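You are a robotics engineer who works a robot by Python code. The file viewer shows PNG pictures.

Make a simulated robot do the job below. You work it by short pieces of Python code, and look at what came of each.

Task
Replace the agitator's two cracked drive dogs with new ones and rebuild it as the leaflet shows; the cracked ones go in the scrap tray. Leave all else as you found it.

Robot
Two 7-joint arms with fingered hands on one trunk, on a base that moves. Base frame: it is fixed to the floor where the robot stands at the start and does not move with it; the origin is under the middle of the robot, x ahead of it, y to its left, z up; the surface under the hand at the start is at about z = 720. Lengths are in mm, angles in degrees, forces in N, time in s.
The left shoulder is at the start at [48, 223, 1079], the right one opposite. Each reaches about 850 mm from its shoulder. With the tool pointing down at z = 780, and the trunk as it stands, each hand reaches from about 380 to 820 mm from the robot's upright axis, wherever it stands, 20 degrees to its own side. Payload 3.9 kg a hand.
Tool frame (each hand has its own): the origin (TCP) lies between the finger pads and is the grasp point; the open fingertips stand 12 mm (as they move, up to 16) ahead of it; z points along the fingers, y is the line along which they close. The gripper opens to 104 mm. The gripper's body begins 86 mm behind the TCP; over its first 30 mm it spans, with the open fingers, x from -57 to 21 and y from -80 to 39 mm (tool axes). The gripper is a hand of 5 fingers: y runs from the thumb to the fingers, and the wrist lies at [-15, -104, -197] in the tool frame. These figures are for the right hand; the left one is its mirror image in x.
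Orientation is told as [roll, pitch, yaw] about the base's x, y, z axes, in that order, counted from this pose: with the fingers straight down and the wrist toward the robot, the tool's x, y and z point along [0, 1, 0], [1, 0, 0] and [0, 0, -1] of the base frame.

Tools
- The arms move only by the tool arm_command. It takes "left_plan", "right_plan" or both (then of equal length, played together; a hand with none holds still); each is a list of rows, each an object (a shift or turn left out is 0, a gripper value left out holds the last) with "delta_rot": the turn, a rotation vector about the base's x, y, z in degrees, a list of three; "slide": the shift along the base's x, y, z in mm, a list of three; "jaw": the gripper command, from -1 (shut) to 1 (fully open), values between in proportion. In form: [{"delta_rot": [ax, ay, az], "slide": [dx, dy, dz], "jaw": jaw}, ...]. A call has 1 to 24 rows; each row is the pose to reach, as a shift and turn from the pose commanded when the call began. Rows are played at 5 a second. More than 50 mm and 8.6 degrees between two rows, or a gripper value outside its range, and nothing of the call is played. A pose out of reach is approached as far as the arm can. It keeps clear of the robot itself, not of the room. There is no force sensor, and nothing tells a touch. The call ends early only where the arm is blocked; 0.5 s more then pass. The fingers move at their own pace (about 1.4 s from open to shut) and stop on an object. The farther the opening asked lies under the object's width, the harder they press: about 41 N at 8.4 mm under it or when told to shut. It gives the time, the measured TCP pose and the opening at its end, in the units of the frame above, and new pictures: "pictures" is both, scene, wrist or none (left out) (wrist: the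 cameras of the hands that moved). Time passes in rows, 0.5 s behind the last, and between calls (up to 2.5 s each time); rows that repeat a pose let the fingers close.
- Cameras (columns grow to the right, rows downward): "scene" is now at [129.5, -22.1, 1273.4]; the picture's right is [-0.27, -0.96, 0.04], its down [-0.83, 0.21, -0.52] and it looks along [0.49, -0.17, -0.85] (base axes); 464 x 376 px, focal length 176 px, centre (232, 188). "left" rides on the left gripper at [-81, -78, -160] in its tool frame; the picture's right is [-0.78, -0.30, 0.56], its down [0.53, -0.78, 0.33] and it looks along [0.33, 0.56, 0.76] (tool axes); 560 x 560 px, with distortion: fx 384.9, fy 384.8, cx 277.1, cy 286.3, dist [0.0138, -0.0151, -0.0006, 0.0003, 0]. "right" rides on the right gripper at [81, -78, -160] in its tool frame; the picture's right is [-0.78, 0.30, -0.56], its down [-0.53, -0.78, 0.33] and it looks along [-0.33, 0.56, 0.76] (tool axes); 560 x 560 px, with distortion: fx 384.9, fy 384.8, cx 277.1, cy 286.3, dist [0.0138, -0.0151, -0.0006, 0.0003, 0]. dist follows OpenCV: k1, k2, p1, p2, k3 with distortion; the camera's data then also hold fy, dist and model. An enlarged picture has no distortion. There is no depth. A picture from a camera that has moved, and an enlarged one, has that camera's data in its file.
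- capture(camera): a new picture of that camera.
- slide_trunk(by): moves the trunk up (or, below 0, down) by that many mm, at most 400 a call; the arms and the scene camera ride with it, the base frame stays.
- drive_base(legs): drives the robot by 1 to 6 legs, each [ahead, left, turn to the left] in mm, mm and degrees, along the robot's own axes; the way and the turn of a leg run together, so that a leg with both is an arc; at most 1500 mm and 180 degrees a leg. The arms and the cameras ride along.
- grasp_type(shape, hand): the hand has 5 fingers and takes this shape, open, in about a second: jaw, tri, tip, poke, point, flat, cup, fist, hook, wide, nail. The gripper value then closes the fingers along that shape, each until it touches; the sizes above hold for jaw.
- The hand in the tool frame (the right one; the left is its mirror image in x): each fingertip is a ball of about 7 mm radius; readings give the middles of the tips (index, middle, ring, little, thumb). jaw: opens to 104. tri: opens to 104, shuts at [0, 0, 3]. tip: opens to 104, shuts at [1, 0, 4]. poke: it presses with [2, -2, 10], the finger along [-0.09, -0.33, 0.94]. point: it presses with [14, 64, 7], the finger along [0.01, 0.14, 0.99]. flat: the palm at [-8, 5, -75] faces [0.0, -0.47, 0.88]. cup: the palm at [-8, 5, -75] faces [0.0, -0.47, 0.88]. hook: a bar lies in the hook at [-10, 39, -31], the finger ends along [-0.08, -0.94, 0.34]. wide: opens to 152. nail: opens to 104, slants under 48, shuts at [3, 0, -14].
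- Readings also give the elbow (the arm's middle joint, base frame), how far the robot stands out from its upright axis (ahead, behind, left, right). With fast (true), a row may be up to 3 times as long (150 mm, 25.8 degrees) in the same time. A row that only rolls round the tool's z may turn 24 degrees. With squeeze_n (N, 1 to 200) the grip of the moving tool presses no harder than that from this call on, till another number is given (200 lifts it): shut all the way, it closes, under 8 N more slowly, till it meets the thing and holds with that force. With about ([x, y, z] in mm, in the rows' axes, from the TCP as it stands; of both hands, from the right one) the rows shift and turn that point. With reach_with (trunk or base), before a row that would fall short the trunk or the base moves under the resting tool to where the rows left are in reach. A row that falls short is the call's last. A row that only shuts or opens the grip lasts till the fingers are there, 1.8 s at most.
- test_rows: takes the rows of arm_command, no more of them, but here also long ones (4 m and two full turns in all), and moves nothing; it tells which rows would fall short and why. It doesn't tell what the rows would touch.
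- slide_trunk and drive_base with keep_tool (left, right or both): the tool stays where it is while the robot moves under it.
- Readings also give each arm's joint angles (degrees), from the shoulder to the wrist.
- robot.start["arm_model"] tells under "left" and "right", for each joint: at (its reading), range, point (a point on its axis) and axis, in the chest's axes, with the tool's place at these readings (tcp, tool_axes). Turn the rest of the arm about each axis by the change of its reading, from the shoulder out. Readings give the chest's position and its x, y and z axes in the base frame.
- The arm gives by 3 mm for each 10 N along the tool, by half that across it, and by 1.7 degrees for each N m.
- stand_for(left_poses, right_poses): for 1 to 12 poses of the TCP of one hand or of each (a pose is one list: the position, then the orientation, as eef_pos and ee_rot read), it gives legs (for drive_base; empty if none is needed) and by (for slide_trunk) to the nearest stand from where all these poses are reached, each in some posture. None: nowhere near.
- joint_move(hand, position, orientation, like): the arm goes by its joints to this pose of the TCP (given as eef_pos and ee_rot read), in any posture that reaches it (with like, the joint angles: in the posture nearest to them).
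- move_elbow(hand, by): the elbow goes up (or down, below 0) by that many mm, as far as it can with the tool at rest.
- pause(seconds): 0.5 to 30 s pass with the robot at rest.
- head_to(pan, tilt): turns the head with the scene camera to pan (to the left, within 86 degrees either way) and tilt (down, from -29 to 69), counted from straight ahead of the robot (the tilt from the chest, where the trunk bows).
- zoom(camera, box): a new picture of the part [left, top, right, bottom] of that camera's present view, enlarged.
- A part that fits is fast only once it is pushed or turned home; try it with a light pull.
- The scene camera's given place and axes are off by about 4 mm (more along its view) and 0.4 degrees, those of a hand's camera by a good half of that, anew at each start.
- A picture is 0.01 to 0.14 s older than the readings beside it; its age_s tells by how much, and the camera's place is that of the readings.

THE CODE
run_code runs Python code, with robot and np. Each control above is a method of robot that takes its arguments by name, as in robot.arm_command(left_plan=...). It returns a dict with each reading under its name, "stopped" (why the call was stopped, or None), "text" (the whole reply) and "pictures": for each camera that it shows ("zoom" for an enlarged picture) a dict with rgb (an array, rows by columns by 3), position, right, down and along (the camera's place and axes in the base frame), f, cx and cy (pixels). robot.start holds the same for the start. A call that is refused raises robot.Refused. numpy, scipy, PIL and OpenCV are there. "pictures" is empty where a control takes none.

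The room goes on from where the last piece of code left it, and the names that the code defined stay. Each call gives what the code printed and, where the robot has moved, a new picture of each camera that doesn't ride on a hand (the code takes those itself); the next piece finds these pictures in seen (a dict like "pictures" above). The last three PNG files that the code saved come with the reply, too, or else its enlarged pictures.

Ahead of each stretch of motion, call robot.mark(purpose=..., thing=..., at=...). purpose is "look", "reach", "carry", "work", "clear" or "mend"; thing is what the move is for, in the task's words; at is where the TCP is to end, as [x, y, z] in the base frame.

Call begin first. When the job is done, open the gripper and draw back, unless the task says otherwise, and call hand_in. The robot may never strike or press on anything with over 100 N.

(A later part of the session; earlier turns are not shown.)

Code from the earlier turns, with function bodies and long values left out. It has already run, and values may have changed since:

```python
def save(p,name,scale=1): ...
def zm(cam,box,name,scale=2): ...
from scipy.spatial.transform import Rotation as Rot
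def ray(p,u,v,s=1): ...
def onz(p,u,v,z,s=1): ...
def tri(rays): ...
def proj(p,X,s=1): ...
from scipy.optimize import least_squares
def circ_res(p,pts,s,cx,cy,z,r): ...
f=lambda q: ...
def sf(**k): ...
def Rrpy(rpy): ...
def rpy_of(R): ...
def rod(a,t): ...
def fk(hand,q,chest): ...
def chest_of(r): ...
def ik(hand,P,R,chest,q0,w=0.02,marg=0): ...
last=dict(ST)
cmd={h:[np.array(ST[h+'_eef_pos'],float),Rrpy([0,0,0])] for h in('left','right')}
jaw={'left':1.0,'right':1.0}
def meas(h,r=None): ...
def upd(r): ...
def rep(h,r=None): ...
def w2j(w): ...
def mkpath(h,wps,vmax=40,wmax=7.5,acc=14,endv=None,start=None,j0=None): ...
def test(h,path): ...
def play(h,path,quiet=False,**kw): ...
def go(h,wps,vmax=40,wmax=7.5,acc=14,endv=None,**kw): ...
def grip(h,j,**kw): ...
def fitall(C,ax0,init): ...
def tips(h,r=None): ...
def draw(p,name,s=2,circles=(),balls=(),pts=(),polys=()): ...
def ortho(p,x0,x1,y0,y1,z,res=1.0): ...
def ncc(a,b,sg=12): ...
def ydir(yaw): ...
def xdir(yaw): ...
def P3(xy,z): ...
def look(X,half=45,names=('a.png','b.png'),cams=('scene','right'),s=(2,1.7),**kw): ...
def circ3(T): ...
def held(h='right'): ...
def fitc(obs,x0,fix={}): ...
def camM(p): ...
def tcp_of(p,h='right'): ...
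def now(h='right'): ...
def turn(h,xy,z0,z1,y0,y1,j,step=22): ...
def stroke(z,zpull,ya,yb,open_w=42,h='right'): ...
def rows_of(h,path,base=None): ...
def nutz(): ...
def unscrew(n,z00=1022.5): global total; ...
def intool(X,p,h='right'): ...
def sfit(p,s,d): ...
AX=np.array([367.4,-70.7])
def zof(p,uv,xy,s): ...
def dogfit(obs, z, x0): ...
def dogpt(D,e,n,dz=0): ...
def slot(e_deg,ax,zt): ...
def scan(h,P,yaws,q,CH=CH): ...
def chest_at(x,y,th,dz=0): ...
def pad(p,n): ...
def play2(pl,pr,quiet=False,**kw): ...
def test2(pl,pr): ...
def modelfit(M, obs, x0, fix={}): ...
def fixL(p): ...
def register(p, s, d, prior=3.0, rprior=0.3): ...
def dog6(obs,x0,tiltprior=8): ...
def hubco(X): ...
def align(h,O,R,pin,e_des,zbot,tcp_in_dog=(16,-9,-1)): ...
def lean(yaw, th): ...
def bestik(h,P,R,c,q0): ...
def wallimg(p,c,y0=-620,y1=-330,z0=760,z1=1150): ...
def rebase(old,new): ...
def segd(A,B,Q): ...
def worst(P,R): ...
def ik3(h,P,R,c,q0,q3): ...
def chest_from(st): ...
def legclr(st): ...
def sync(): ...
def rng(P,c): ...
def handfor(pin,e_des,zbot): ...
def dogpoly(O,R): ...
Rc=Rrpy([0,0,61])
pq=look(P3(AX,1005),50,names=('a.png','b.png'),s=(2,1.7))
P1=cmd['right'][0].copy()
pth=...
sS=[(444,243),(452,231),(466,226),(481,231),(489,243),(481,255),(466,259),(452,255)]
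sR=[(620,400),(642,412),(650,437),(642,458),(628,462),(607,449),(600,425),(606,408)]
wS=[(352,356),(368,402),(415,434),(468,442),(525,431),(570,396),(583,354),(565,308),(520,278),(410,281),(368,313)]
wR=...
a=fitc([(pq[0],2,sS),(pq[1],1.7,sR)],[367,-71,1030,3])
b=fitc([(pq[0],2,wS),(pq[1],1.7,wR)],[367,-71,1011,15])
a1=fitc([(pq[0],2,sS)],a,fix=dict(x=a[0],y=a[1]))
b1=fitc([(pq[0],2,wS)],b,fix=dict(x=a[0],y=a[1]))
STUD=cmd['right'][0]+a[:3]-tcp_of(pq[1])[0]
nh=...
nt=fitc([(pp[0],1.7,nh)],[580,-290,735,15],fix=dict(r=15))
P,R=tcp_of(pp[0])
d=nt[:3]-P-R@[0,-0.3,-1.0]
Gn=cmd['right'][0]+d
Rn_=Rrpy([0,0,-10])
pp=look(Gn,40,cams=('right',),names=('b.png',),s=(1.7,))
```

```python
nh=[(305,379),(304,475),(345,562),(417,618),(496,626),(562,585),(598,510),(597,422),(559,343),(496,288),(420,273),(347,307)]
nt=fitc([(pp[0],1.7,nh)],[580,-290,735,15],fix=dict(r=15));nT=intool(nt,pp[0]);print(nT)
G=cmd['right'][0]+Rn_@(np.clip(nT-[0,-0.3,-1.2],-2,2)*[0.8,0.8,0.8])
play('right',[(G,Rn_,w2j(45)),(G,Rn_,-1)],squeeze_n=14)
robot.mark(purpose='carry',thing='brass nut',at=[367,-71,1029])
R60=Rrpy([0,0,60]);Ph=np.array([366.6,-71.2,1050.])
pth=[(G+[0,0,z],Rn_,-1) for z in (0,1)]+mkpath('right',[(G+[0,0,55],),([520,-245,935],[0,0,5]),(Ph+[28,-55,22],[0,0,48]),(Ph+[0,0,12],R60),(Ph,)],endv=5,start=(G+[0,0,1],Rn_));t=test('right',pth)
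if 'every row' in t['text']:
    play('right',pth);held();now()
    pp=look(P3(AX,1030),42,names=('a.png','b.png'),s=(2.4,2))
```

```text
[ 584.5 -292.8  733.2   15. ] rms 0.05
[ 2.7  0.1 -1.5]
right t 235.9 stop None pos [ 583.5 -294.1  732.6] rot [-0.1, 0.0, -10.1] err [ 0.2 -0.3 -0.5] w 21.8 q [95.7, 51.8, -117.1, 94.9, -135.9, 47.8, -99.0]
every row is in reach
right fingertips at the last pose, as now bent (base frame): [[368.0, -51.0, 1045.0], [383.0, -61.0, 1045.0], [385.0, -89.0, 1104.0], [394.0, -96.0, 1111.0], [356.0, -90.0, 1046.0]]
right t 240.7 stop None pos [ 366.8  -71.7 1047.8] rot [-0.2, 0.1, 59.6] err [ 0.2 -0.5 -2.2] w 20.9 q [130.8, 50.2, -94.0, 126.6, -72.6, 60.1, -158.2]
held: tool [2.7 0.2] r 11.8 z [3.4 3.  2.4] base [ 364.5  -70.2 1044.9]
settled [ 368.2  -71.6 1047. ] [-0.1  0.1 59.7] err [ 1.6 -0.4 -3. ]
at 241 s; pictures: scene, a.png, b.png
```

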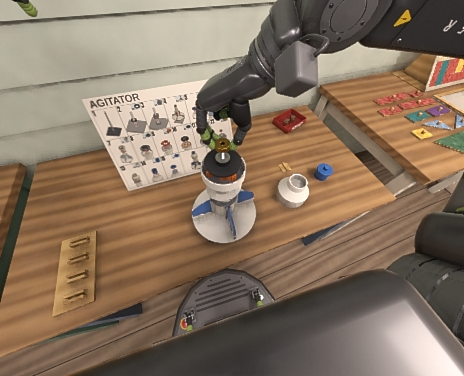

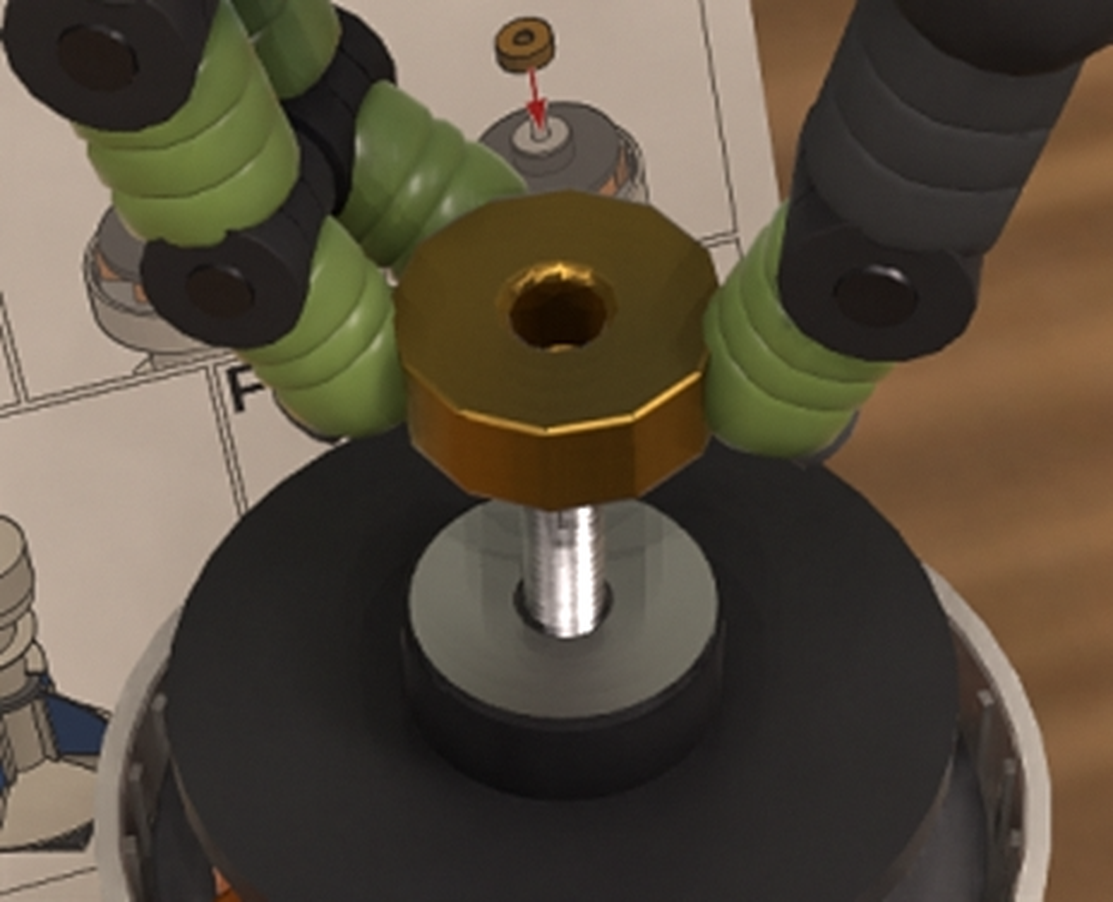

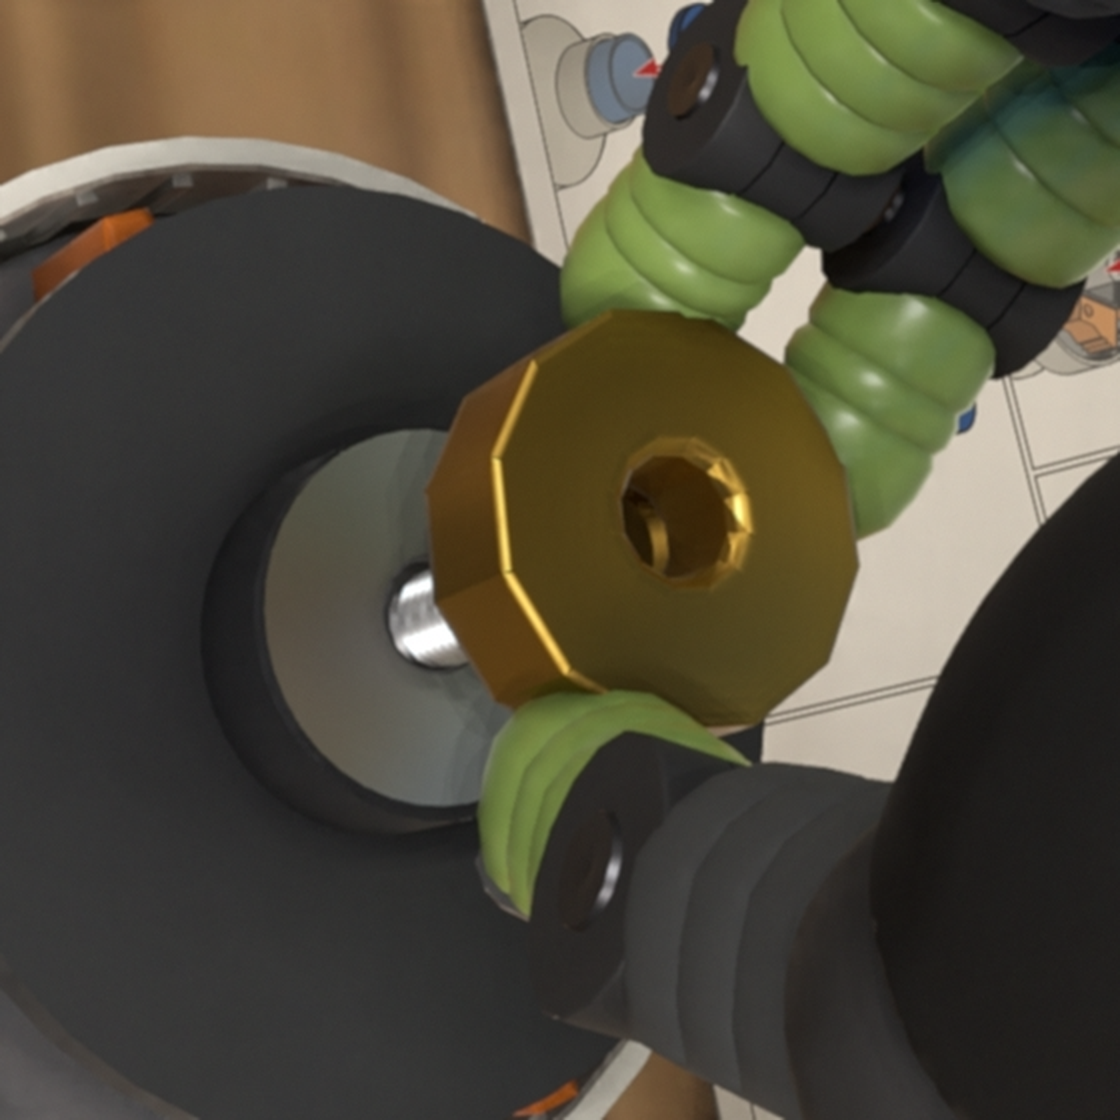

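```python
def regc(p,s,pts,c,r):
    # shift the camera across its line of sight so that a known circle (c,r) fits
    v=c-p['position'];v/=np.linalg.norm(v);e1=np.cross(v,[0,0,1]);e1/=np.linalg.norm(e1);e2=np.cross(v,e1)
    def mk(q): Q=dict(p);Q['position']=p['position']+q[0]*e1+q[1]*e2;return Q
    f=least_squares(lambda q:circ_res(mk(q),pts,s,c[0],c[1],c[2],q[2]),[0,0,r]);print('shift',f.x,'rms',round(float(np.sqrt(np.mean(f.fun**2))),2));return mk(f.x)
def circ5(obs,x0,tp=6):
    def f(q):
        n=Rot.from_euler('xy',q[4:6],degrees=True).apply([0,0,1]);out=[]
        for p,s,pts in obs:
            for u,v in pts:
                o,d=ray(p,u,v,s);X=o+d*((q[:3]-o)@n)/(d@n);out.append((np.linalg.norm(X-q[:3])-q[3])/0.15)
        return np.r_[out,q[4:6]/tp]
    r=least_squares(f,np.r_[x0,0,0]);q=r.x;print('circle',q[:4],'tilt x,y',q[4:],'rms',round(float(np.sqrt(np.mean(r.fun[:-2]**2))*0.15),2));return q
WC=np.array([367.2,-71.1,1009.8]);SC=np.array([367.5,-71.3,1029.9])
wS=[(408,603),(428,660),(490,705),(565,718),(640,703),(700,658),(720,600),(700,545),(650,505),(480,503),(428,545)]
wR=[(263,600),(280,685),(335,760),(410,802),(465,804),(275,530),(320,465),(380,433),(435,430)]
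cS=regc(pp[0],2.4,wS,WC,15);cR=regc(pp[1],2,wR,WC,15)
nS=[(408,371),(461,414),(548,433),(633,418),(701,377),(712,255),(648,206),(568,190),(487,201),(420,238),(393,300)]
nR=[(533,360),(494,459),(507,573),(567,675),(756,724),(828,664),(859,565),(843,463),(783,365),(613,309)]
q=circ5([(cS,2.4,nS),(cR,2,nR)],[366,-71,1048,15])
nn=Rot.from_euler('xy',q[4:6],degrees=True).apply([0,0,1]);print('bottom - stud tip',q[:3]-14*nn-SC,'top',q[:3]-SC)
for p,s,pts in((cS,2.4,nS),(cR,2,nR)): print(fitc([(p,s,pts)],[366,-71,1048,15],fix=dict(z=q[2]))[:3]-SC)
print(intool(fitc([(pp[1],2,nR)],[366,-71,1048,15],fix=dict(r=15)),pp[1]))
```

```text
shift [ 0.1  0.1 15.2] rms 0.07
shift [-0.1  0.3 15. ] rms 0.14
circle [ 365.2  -70.8 1049.9   15. ] tilt x,y [-1.7  0.2] rms 0.17
bottom - stud tip [-2.3  0.1  6. ] top [-2.3  0.5 20. ]
[ 365.3  -70.7 1049.9   15.1] rms 0.22
[-2.2  0.6 20. ]
[ 365.1  -70.9 1049.9   14.9] rms 0.15
[-2.4  0.4 20. ]
[ 365.9  -70.9 1049.3   15. ] rms 0.15
[ 2.4 -0.6 -2.3]
at 241 s; pictures: none, as the robot has not moved
```

```python
print(cmd['right'][0], rpy_of(cmd['right'][1]), jaw)
```

```text
[ 366.6  -71.2 1050. ] [ 0.  0. 60.] {'left': 1.0, 'right': -1.0}
at 241 s; pictures: none, as the robot has not moved
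```

```python
P,R=now()
ps=look([367.3,-71.2,1035],30)
print({k:v for k,v in last.items() if k!='text'})
```

```text
settled [ 368.2  -71.6 1047. ] [-0.1  0.1 59.7] err [ 1.6 -0.4 -3. ]
{'stopped': None, 'clock': 240.7, 'left_eef_pos': [465.5, 182.5, 1200.3], 'left_ee_rot': [0.1, 0.1, -18.7], 'left_gripper_width': 99.1, 'left_shape': 'tip', 'left_fingertips': [[1.2, 58.5, 2.5], [9.5, -3.7, -46.8], [25.3, -6.6, -56.0], [36.3, -8.3, -61.9], [-0.3, -59.4, 2.2]], 'left_joint angles': [122.5, 42.6, -64.1, 96.0, 92.2, -100.4, 36.3], 'left_elbow': [259.7, 436.8, 1203.1], 'right_eef_pos': [366.8, -71.7, 1047.8], 'right_ee_rot': [-0.2, 0.1, 59.6], 'right_gripper_width': 20.9, 'right_shape': 'tri', 'right_fingertips': [[9.1, 17.9, 3.4], [-9.4, 14.6, 3.0], [-25.7, -4.7, -66.5], [-36.9, -5.9, -69.4], [0.1, -18.5, 2.4]], 'right_joint angles': [130.8, 50.2, -94.0, 126.6, -72.6, 60.1, -158.2], 'right_elbow': [246.4, -454.3, 1211.9], 'trunk travel left (down, up)': [-205.0, 186.0], 'robot x, y, heading': [4.7, -1.6, 1.4], 'stands out': [531.0, 412.0, 510.0, 527.0], 'chest position': [10.1, -3.8, 1091.3], 'chest axes': [[0.9921, 0.0264, -0.123], [-0.0266, 0.9996, 0.0], [0.123, 0.0033, 0.9924]], 'head pan, tilt': [-15.8, 51.3], 'pictures': {'scene': {'position': array([ 129.5,  -22.1, 1273.4]), 'right': array([-0.3, -1. ,  0. ]), 'down': array([-0.8,  0.2, -0.5]), 'along': array([ 0.5, -0.2, -0.9]), 'f': 175.6, 'cx': 232.0, 'cy': 188.0, 'age_s': 0.043, 'rgb': array([[[184, 180, 162],
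        [184, 180, 161],
        [186, 181, 162],
        ...,
        [183, 198, 218],
        [165, 180, 201],
        [184, 200, 220]],

       [[185, 181, 162],
        [185, 181, 162],
        [186, 181, 162],
        ...,
        [175, 190, 211],
        [179, 194, 215],
        [185, 201, 220]],

       [[185, 180, 161],
        [185, 180, 161],
        [185, 180, 161],
        ...,
        [181, 195, 216],
        [188, 201, 221],
        [186, 198, 215]],

       ...,

       [[125, 102,  82],
        [125, 102,  83],
        [129, 106,  86],
        ...,
        [252, 241, 235],
        [220, 208, 201],
        [188, 175, 169]],

       [[129, 106,  86],
        [128, 104,  84],
        [129, 105,  85],
        ...,
        [255, 247, 241],
        [247, 235, 229],
        [207, 194, 187]],

       [[127, 102,  83],
        [130, 105,  85],
        [130, 105,  85],
        ...,
        [255, 248, 242],
        [255, 247, 241],
        [242, 228, 222]]], shape=(376, 464, 3), dtype=uint8)}, 'right': {'position': array([ 327.6, -220.6, 1420.1]), 'right': array([ 0.3, -0.8,  0.6]), 'down': array([-0.8, -0.5, -0.3]), 'along': array([ 0.6, -0.3, -0.8]), 'f': 384.9, 'cx': 277.1, 'cy': 286.3, 'fy': 384.8, 'dist': array([ 0., -0., -0.,  0.,  0.]), 'model': 'radial', 'age_s': 0.031, 'rgb': array([[[139, 141, 126],
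        [140, 143, 127],
        [141, 144, 128],
        ...,
        [166, 168, 152],
        [167, 168, 152],
        [167, 169, 152]],

       [[139, 142, 127],
        [140, 143, 128],
        [141, 144, 128],
        ...,
        [165, 168, 151],
        [167, 169, 153],
        [167, 169, 152]],

       [[140, 143, 127],
        [139, 141, 126],
        [142, 144, 129],
        ...,
        [167, 170, 152],
        [167, 169, 152],
        [165, 168, 151]],

       ...,

       [[118,  99,  80],
        [118, 100,  80],
        [119, 101,  81],
        ...,
        [ 50,  46,  42],
        [ 50,  46,  41],
        [ 50,  47,  41]],

       [[116,  97,  78],
        [117,  99,  79],
        [117,  99,  79],
        ...,
        [ 51,  46,  42],
        [ 51,  46,  42],
        [ 49,  46,  40]],

       [[114,  97,  78],
        [114,  96,  76],
        [115,  96,  76],
        ...,
        [ 49,  45,  40],
        [ 50,  46,  41],
        [ 51,  48,  42]]], shape=(560, 560, 3), dtype=uint8)}, 'left': {'position': array([ 401.9,   24.1, 1430.7]), 'right': array([-0.3, -0.8, -0.6]), 'down': array([-0.8,  0.5, -0.3]), 'along': array([ 0.6,  0.3, -0.8]), 'f': 384.9, 'cx': 277.1, 'cy': 286.3, 'fy': 384.8, 'dist': array([ 0., -0., -0.,  0.,  0.]), 'model': 'radial', 'age_s': 0.024, 'rgb': array([[[ 55,  54,  45],
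        [ 60,  58,  50],
        [ 64,  62,  54],
        ...,
        [163, 163, 147],
        [163, 163, 148],
        [165, 164, 151]],

       [[ 56,  54,  46],
        [ 60,  59,  50],
        [ 66,  64,  56],
        ...,
        [164, 164, 149],
        [163, 163, 148],
        [163, 163, 149]],

       [[ 57,  55,  47],
        [ 61,  60,  51],
        [ 67,  67,  57],
        ...,
        [163, 164, 148],
        [164, 164, 147],
        [163, 162, 147]],

       ...,

       [[ 48,  43,  38],
        [ 49,  45,  39],
        [ 49,  44,  39],
        ...,
        [129,  98,  68],
        [128,  98,  68],
        [126,  96,  66]],

       [[ 47,  43,  38],
        [ 47,  43,  38],
        [ 49,  44,  40],
        ...,
        [127,  98,  68],
        [126,  96,  66],
        [126,  95,  66]],

       [[ 50,  44,  41],
        [ 49,  43,  40],
        [ 48,  43,  40],
        ...,
        [124,  96,  66],
        [125,  95,  66],
        [124,  93,  64]]], shape=(560, 560, 3), dtype=uint8)}}, 'arm_model': {'left': {'at': [131.2, 21.47, -61.96, 76.64, 80.02, -115.2, 52.21], 'range': [[-66.0, 170.0], [-23.0, 147.0], [-147.0, 147.0], [2.0, 144.0], [-164.0, 164.0], [-115.0, 115.0], [-172.0, 172.0]], 'point': [[38.5, 154.6, 0.3], [38.5, 224.1, 0.3], [107.3, 260.1, 60.6], [266.3, 327.8, 212.6], [289.5, 269.6, 289.0], [309.2, 122.8, 431.7], [347.9, 122.7, 392.5]], 'axis': [[-0.0001, -1.0, 0.001], [-0.6597, 0.0008, 0.7515], [-0.6995, -0.3664, -0.6136], [0.7115, -0.4382, -0.5494], [-0.0959, 0.7139, -0.6936], [-0.5624, -0.6139, -0.554], [-0.7023, 0.0008, 0.7119]], 'slides': [False, False, False, False, False, False, False], 'tcp': [438.9, 107.6, 250.0], 'tool_axes': [[-0.0003, 1.0, -0.0015], [0.9912, 0.0005, 0.1324], [0.1324, -0.0015, -0.9912]]}, 'right': {'at': [138.72, 53.66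, -68.01, 92.54, -86.08, 115.19, -139.75], 'range': [[-66.0, 170.0], [-23.0, 147.0], [-147.0, 147.0], [2.0, 144.0], [-164.0, 164.0], [-115.0, 115.0], [-172.0, 172.0]], 'point': [[38.5, -152.5, 0.6], [38.5, -222.0, 0.7], [76.8, -301.1, 44.6], [170.5, -474.7, 163.2], [197.1, -433.7, 249.0], [236.8, -313.4, 411.0], [275.4, -313.4, 371.8]], 'axis': [[-0.0001, -1.0, 0.001], [0.7524, -0.0007, -0.6587], [0.3902, -0.8052, 0.4466], [-0.8964, -0.2214, 0.384], [0.1929, 0.5853, 0.7875], [-0.4595, 0.7631, -0.4546], [0.7024, -0.001, -0.7117]], 'slides': [False, False, False, False, False, False, False], 'tcp': [366.5, -298.6, 229.3], 'tool_axes': [[0.0005, 1.0, -0.0009], [0.9912, -0.0004, 0.1326], [0.1326, -0.001, -0.9912]]}}, "right joints allow a turn about the tool's z of": [340.0, -10.0], "left joints allow a turn about the tool's z of": [100.0, -120.0]}
at 241 s; pictures: a.png, b.png
```

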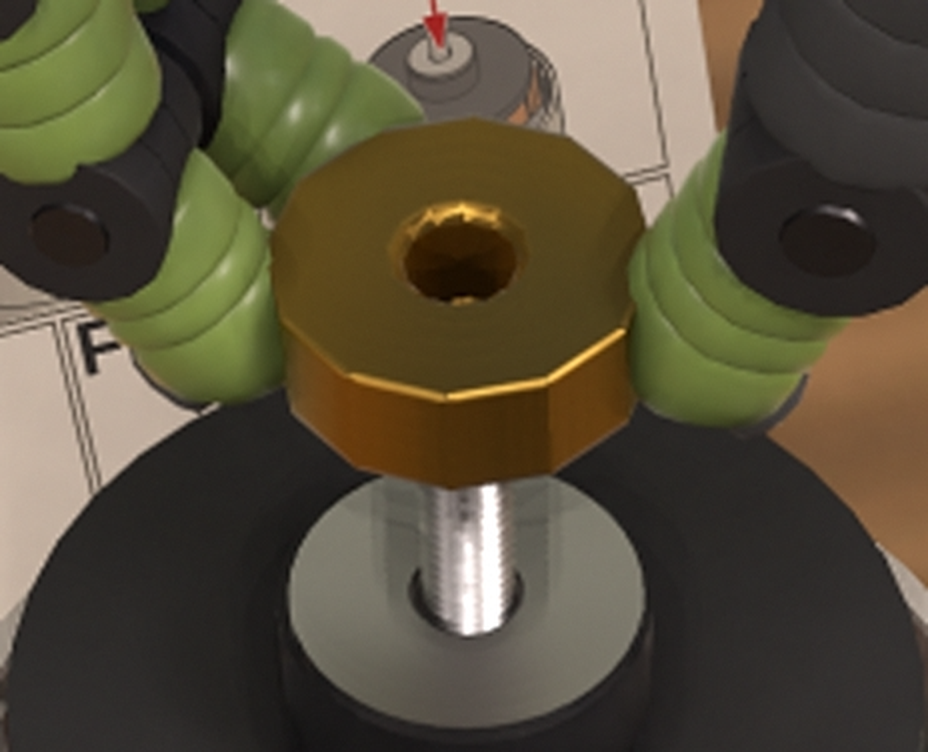

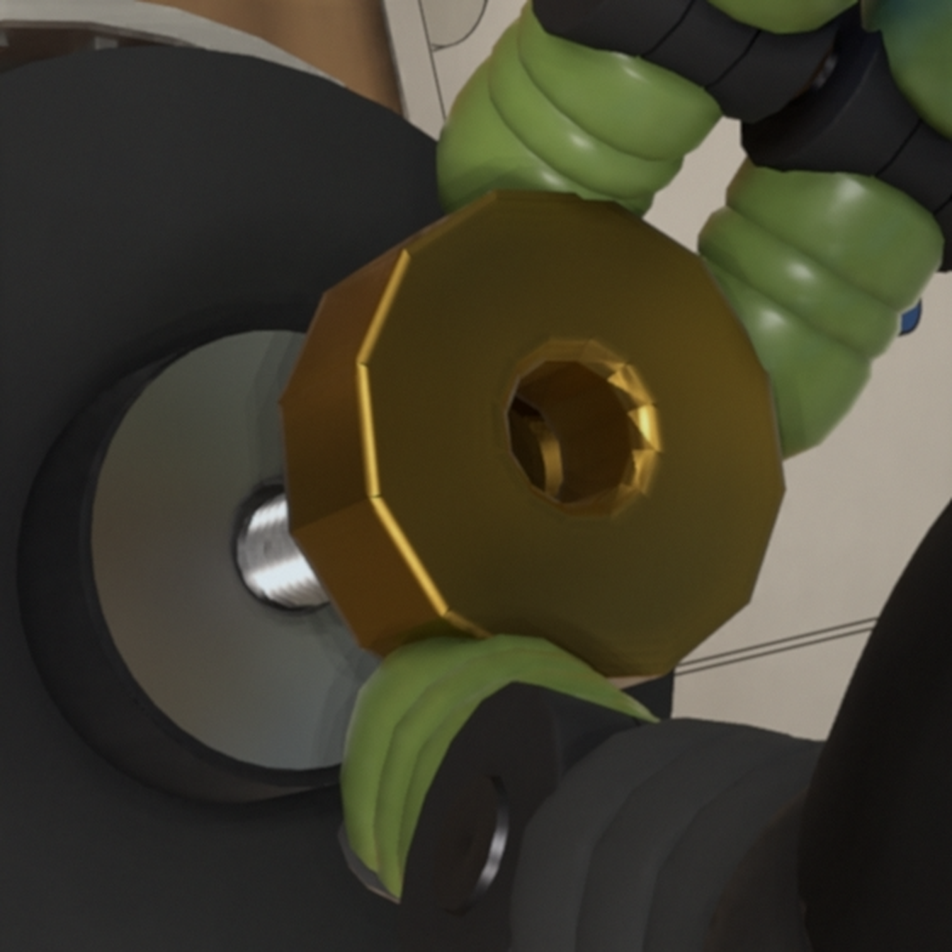

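```python
from scipy.spatial.transform import Rotation as Rot
robot.mark(purpose='carry',thing='brass nut onto the stud',at=[368.9,-71.5,1038])
Rt=Rot.from_euler('x',1.0,degrees=True).as_matrix()@Rrpy([0,0,60])
pth=[(np.array([368.5,-71.5,1048.5]),Rt,-1),(np.array([368.9,-71.5,1046]),Rt,-1),(np.array([368.9,-71.5,1043]),Rt,-1),(np.array([368.9,-71.5,1040]),Rt,-1),(np.array([368.9,-71.5,1038]),Rt,-1)]
play('right',pth)
P,R=now()
ps=look([367.3,-71.2,1028],30)
```

```text
right t 242.1 stop None pos [ 369.6  -71.3 1036.8] rot [0.5, -0.8, 60.1] err [ 0.7  0.2 -1.2] w 21.0 q [131.4, 50.9, -96.2, 127.0, -72.5, 57.5, -159.4]
settled [ 371.3  -70.1 1035.7] [ 0.8 -0.7 60.2] err [ 2.4  1.4 -2.3]
at 242 s; pictures: scene, a.png, b.png
```

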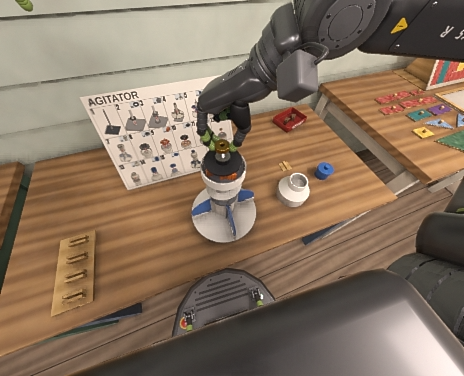

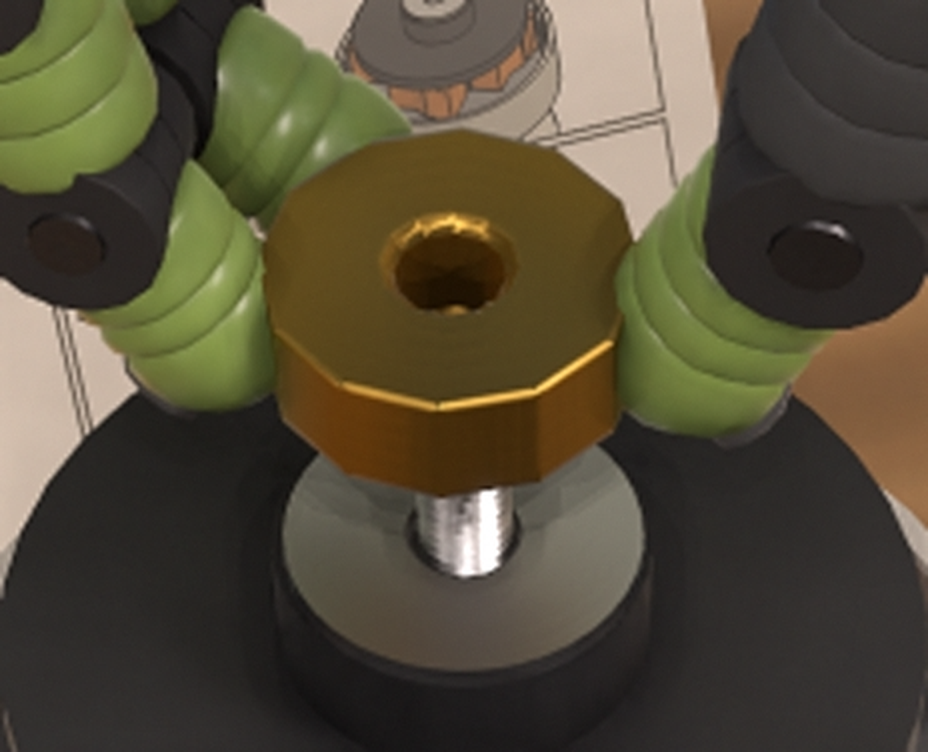

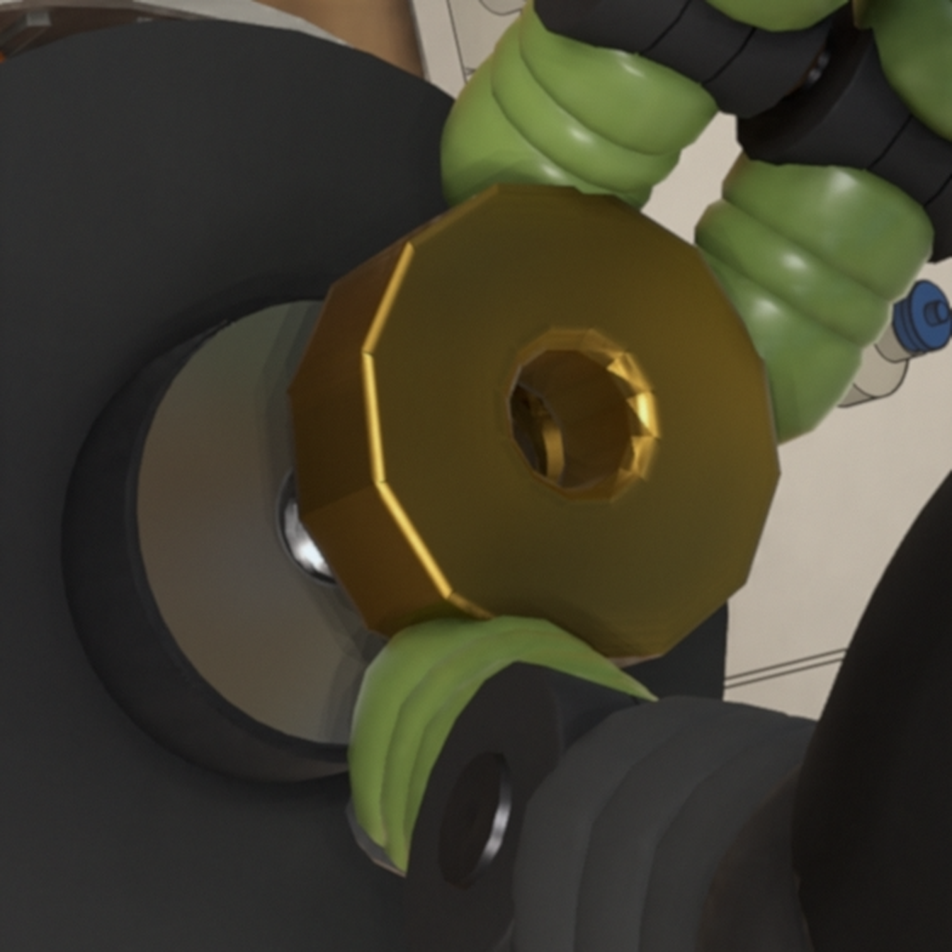

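```python
a,b=ps
A=regc(a,2,[(283,535),(644,537),(464,672),(330,628),(590,632),(300,478),(630,485)],WC,15)
B=regc(b,1.7,[(138,520),(160,405),(215,335),(300,301),(165,635),(230,710),(340,744)],WC,15)
print(tri([ray(A,450,261,2),ray(B,581,415,1.7)]))
print(WC,SC)
```

```text
shift [ 0.1 -0.  15. ] rms 0.04
shift [ 0.5  0.3 14.9] rms 0.16
(array([ 367.4,  -70.5, 1040.5]), [0.14, 0.14])
[ 367.2  -71.1 1009.8] [ 367.5  -71.3 1029.9]
at 242 s; pictures: none, as the robot has not moved
```

```python
robot.mark(purpose='carry',thing='brass nut onto the stud',at=[368.9,-72.0,1026])
pth=[(np.array([368.9,-72,z]),Rt,-1) for z in (1035,1031.5,1028.5,1026)]
play('right',pth)
P,R=now()
ps=look([367.3,-71.2,1022],30)
```

```text
right t 243.1 stop None pos [ 369.8  -72.  1025.3] rot [0.5, -0.8, 60.1] err [ 0.9  0.  -0.7] w 20.5 q [130.2, 51.3, -96.9, 128.1, -74.5, 56.5, -158.8]
settled [ 371.7  -71.9 1025.6] [ 0.7 -0.7 60.2] err [ 2.8  0.1 -0.4]
at 243 s; pictures: scene, a.png, b.png
```

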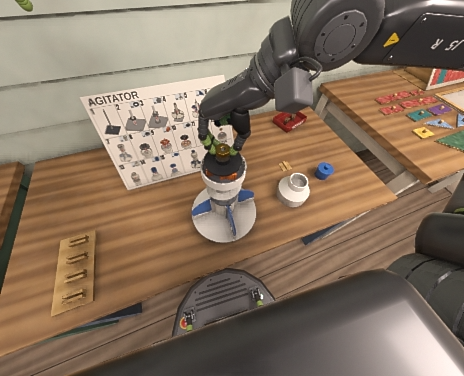

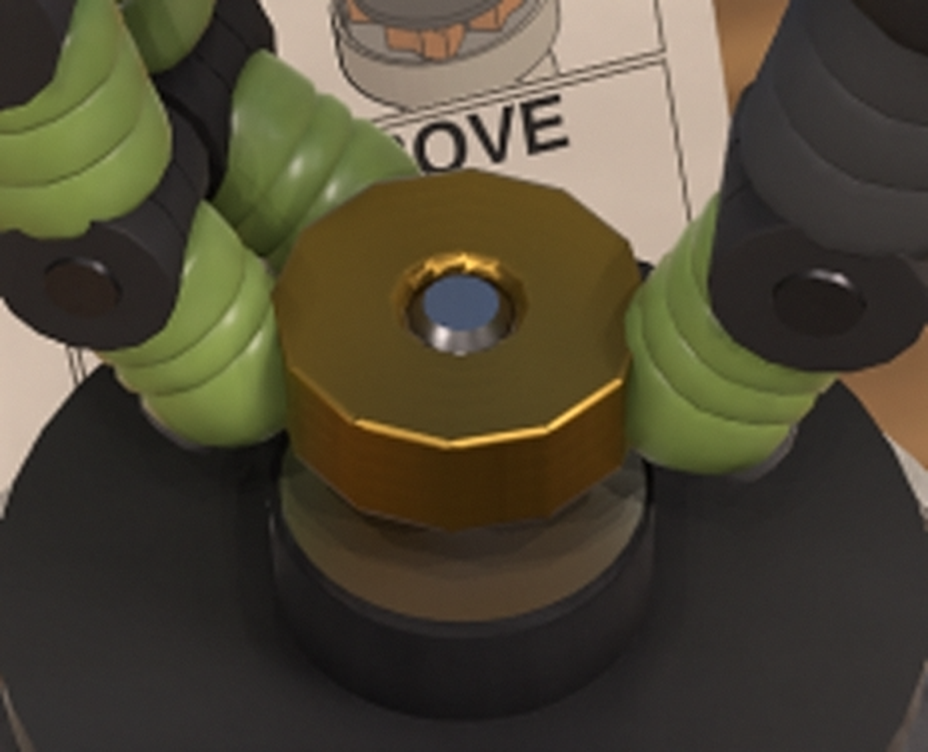

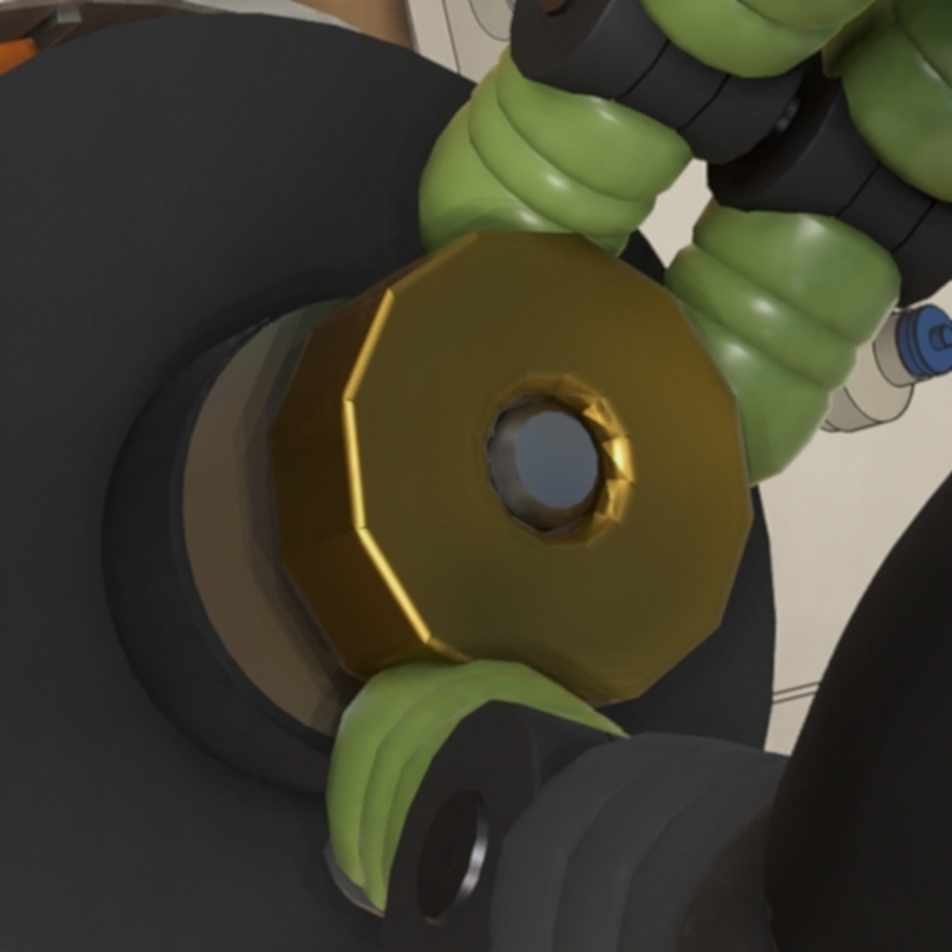

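```python
robot.mark(purpose='work',thing='brass nut: screw it down',at=[367.4,-70.7,1024.5])
off=np.array([2.4,-0.6,0]);n=9
pth=[]
for i in range(n):
    f=(i+1)/n;R_=Rot.from_euler('x',1.0*max(0,1-3*f),degrees=True).as_matrix()@Rrpy([0,0,60-195*f])
    ax=np.array([366.5,-71.3])*(1-f)+np.array(AX)*f
    pth.append((P3(ax,1026-1.2*f)-R_@off*[1,1,0],R_,-1))
print(test('right',pth)['text'][:200])
play('right',pth,squeeze_n=16)
ps=look([367.3,-71.2,1022],30)
```

```text
every row is in reach
right fingertips at the last pose, as now bent (base frame): [[359.0, -88.0, 1020.0], [349.0, -72.0, 1021.0], [351.0, -48.0, 1089.0], [344.0, -39.0, 1094.0], [379.0, -56.0, 1021.0]]
every row is in reach
right fingertips at the last pose, as now bent (base frame): [[359.0, -88.0, 1020.0], [349.0, -72.0, 1021.0], [351.0, -48.0, 1089.0], [344.0, -39.0, 1094.0], [379.0, -56.0, 1021.
right t 245.3 stop None pos [ 365.1  -66.9 1025.2] rot [0.3, -0.4, -135.0] err [-0.2  2.5  0.4] w 18.9 q [144.9, 5.3, -125.2, 92.4, -28.4, 104.4, 17.0]
at 245 s; pictures: scene, a.png, b.png
```

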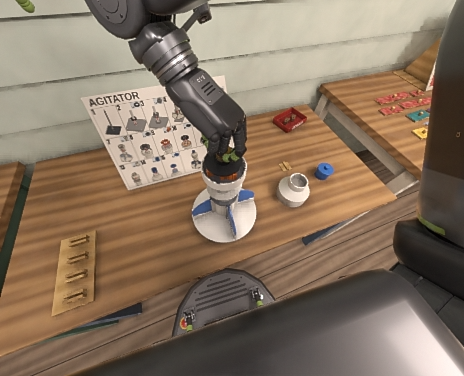

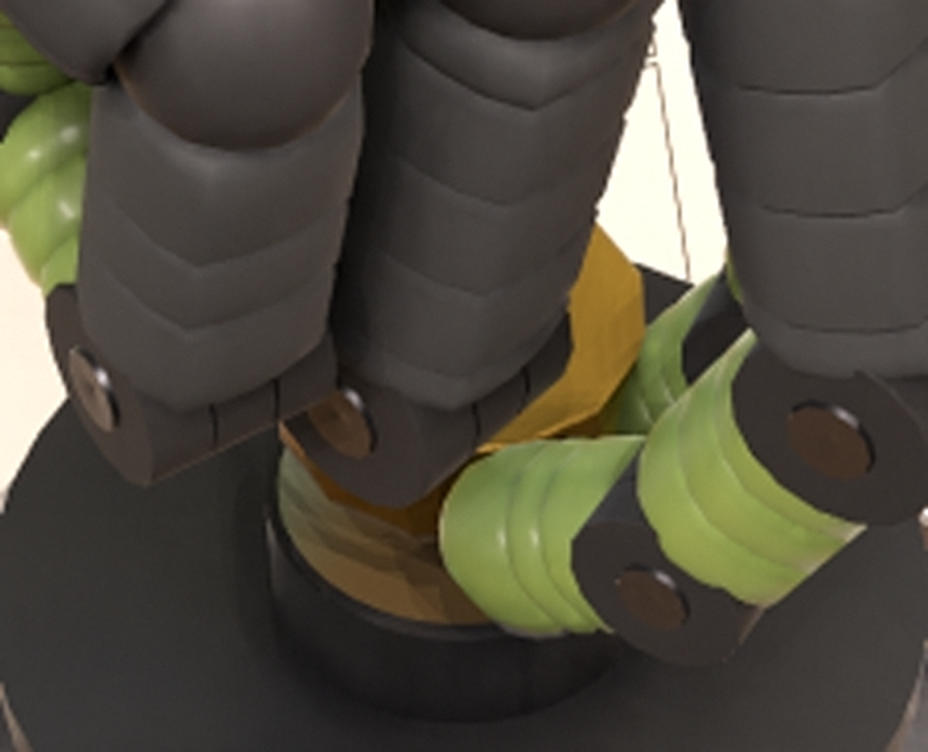

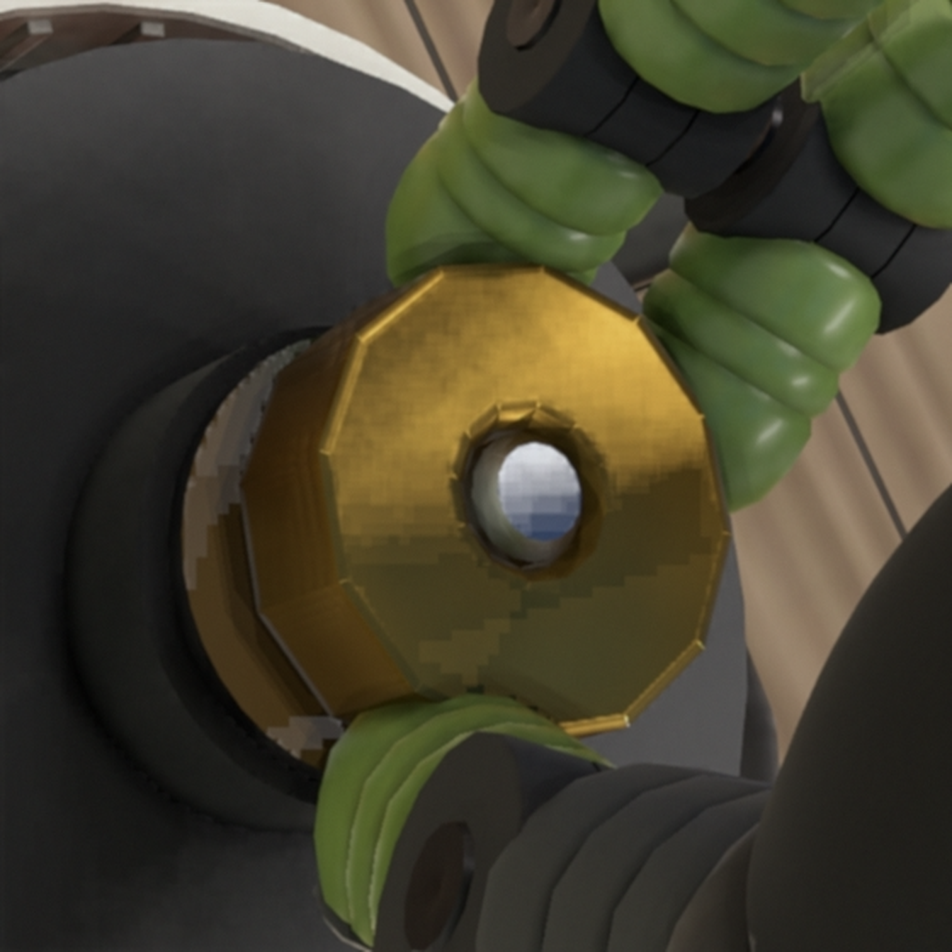

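```python
robot.mark(purpose='work',thing='brass nut: screw it down',at=[367.4,-70.7,1024.5])
def protr(name='b.png'):
    p=look([367.3,-71.2,1027],22,cams=('right',),names=(name,),s=(1.7,))[0];return p
PP=[]
for k in range(3):
    play('right',stroke(1026.6-0.68*k,-1.1,60,-135),squeeze_n=20)
    PP.append(protr('s%d.png'%k))
```

```text
Traceback (most recent call last):
  File "code115", line 7, in <module>
    play('right',stroke(1026.6-0.68*k,-1.1,60,-135),squeeze_n=20)
    ~~~~^^^^^^^^^^^^^^^^^^^^^^^^^^^^^^^^^^^^^^^^^^^^^^^^^^^^^^^^^
  File "code10", line 48, in play
    r=robot.arm_command(**{h+'_plan':rows_of(h,seg)},**kw);upd(r)
Refused: row 2 steps farther than a row can; nothing moved
at 245 s; pictures: scene
```

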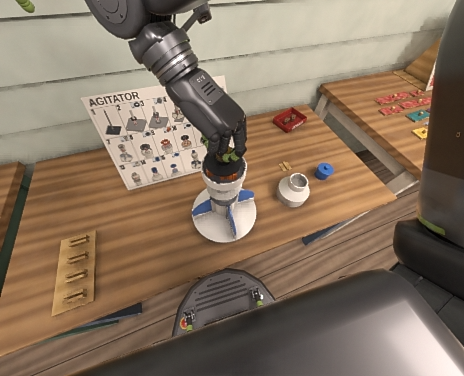

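```python
def stroke2(z,zpull,ya=60,yb=-135,open_w=42,h='right'):
    P,R=cmd[h];y=rpy_of(R)[2];jo=w2j(open_w)
    back=turn(h,AX,P[2],z,y,ya,jo,step=23.5);n=len(back)
    d=P[:2]-np.array(AX)
    back=[(q[0]+np.r_[d*(1-(i+1)/n),0],q[1],q[2]) for i,q in enumerate(back)]
    return [(P.copy(),R,jo)]+back+[(P3(AX,z),Rrpy([0,0,ya]),-1)]+turn(h,AX,z,z+zpull,ya,yb,-1,step=23.5)
for k in range(3):
    play('right',stroke2(1026.6-0.68*k,-1.1),squeeze_n=20)
    PP.append(protr('s%d.png'%k))
```

```text
right t 252.5 stop None pos [ 367.   -69.4 1025.2] rot [0.5, -0.3, -135.0] err [-0.4  1.3 -0.3] w 19.2 q [142.6, 6.7, -122.6, 92.4, -30.6, 105.7, 19.5]
right t 259.0 stop None pos [ 366.2  -68.3 1024.4] rot [0.3, 0.0, -134.8] err [-1.2  2.4 -0.4] w 18.1 q [142.1, 7.2, -122.1, 92.7, -31.1, 105.5, 19.8]
right t 265.8 stop None pos [ 366.1  -67.9 1024. ] rot [-0.1, -0.1, -135.0] err [-1.3  2.8 -0.1] w 19.1 q [141.9, 7.4, -121.8, 92.5, -30.9, 105.8, 20.0]
at 266 s; pictures: scene, s0.png, s1.png, s2.png
```

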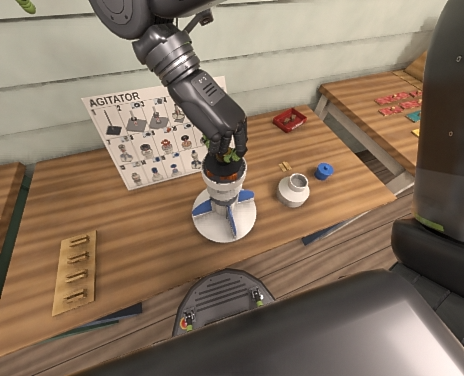

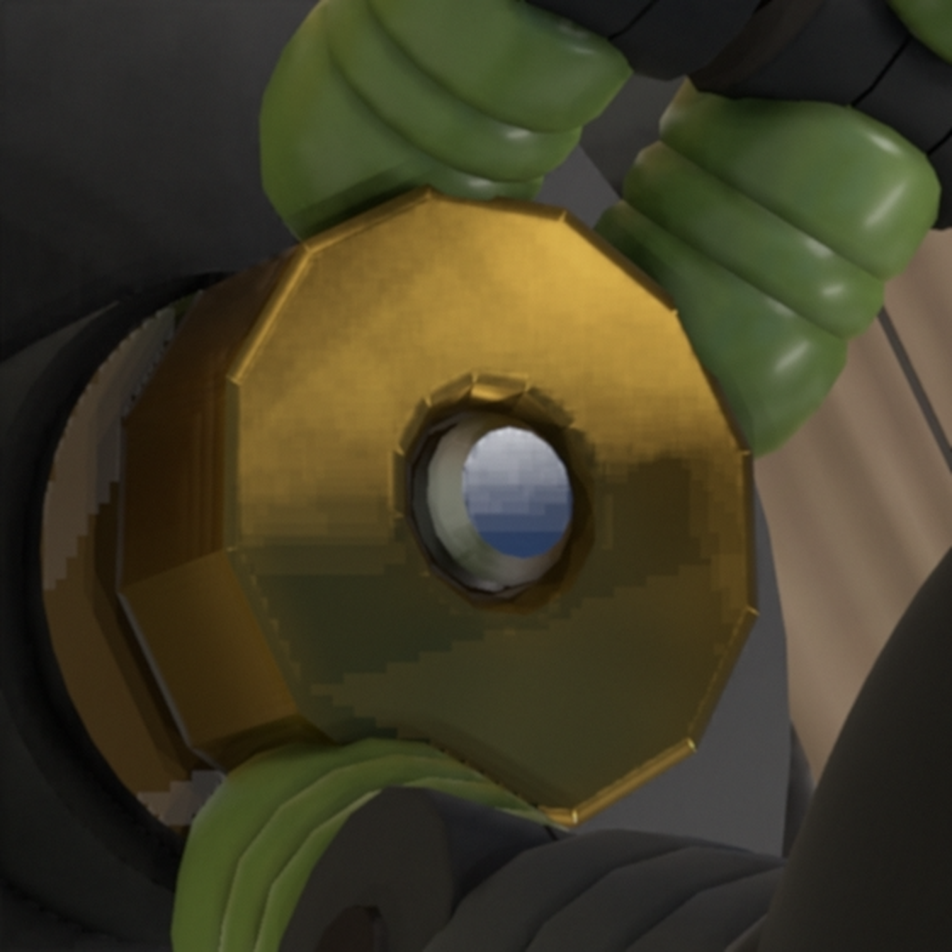

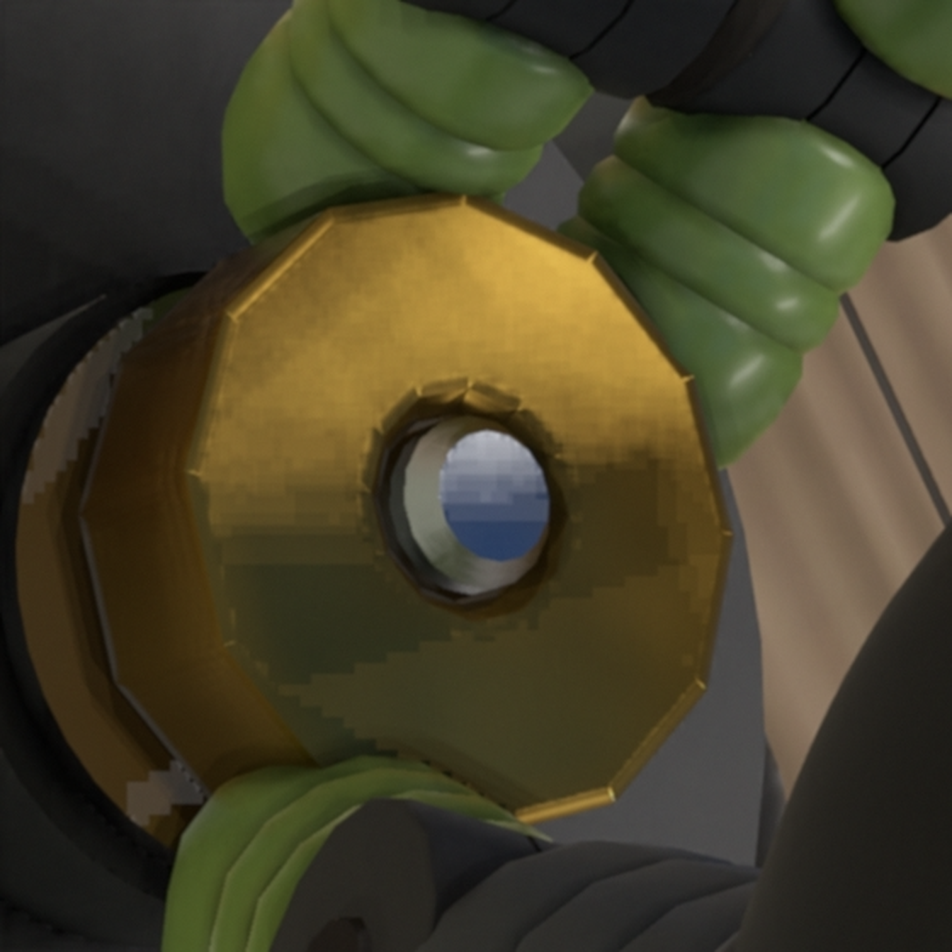

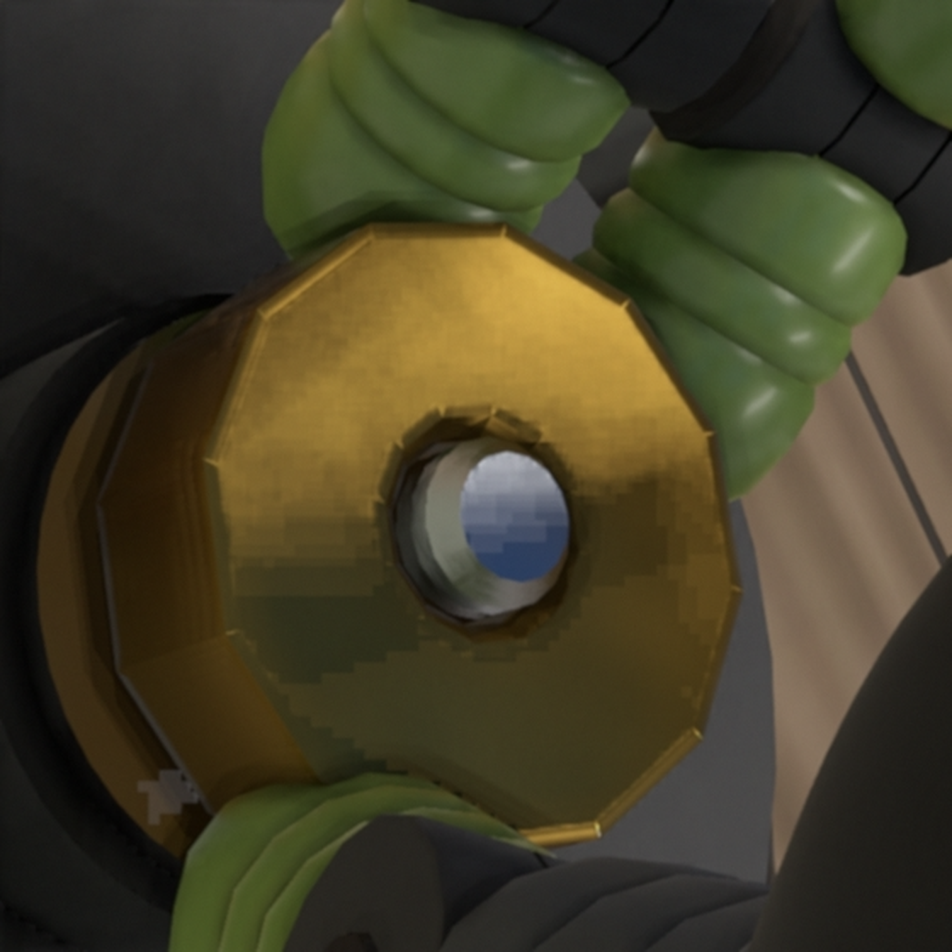

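```python
def prot(p,verts,tip,s=1.7,show=True):
    # nut top polygon (free radius, height fixed), stud tip on the same axis
    z0=1027
    V=np.array([onz_(p,u,v,s,z0) for u,v in verts])
    f=least_squares(lambda q:np.hypot(V[:,0]-q[0],V[:,1]-q[1])-q[2],[367,-71,15]);c=f.x
    o,d=ray(p,*tip,s);X,res=tri([(o,d),(np.array([c[0],c[1],0.]),np.array([0,0,1.]))])
    ang=np.degrees(np.arctan2(V[:,1]-c[1],V[:,0]-c[0]));ph=np.degrees(np.angle(np.exp(12j*np.radians(ang)).mean()))/12
    print('r',round(c[2],2),'protrusion',round(X[2]-z0,2),res,'phase',round(ph,1))
def onz_(p,u,v,s,z):
    o,d=ray(p,u,v,s);return o+d*(z-o[2])/d[2]
prot(PP[0],[(430,193),(563,216),(676,313),(748,454),(752,612),(693,744),(573,820),(230,550),(235,380),(306,248)],(516,492))
prot(PP[1],[(331,216),(464,200),(593,258),(688,378),(728,534),(702,685),(611,795),(230,646),(193,472),(234,317)],(495,495))
prot(PP[2],[(371,229),(504,231),(626,304),(709,434),(736,590),(697,734),(597,831),(233,634),(213,461),(264,316)],(514,516))
```

```text
r 14.71 protrusion 1.42 [0.05, 0.05] phase -8.3
r 14.65 protrusion 2.07 [0.04, 0.04] phase 7.9
r 14.49 protrusion 2.59 [0.02, 0.02] phase 1.4
at 266 s; pictures: none, as the robot has not moved
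```

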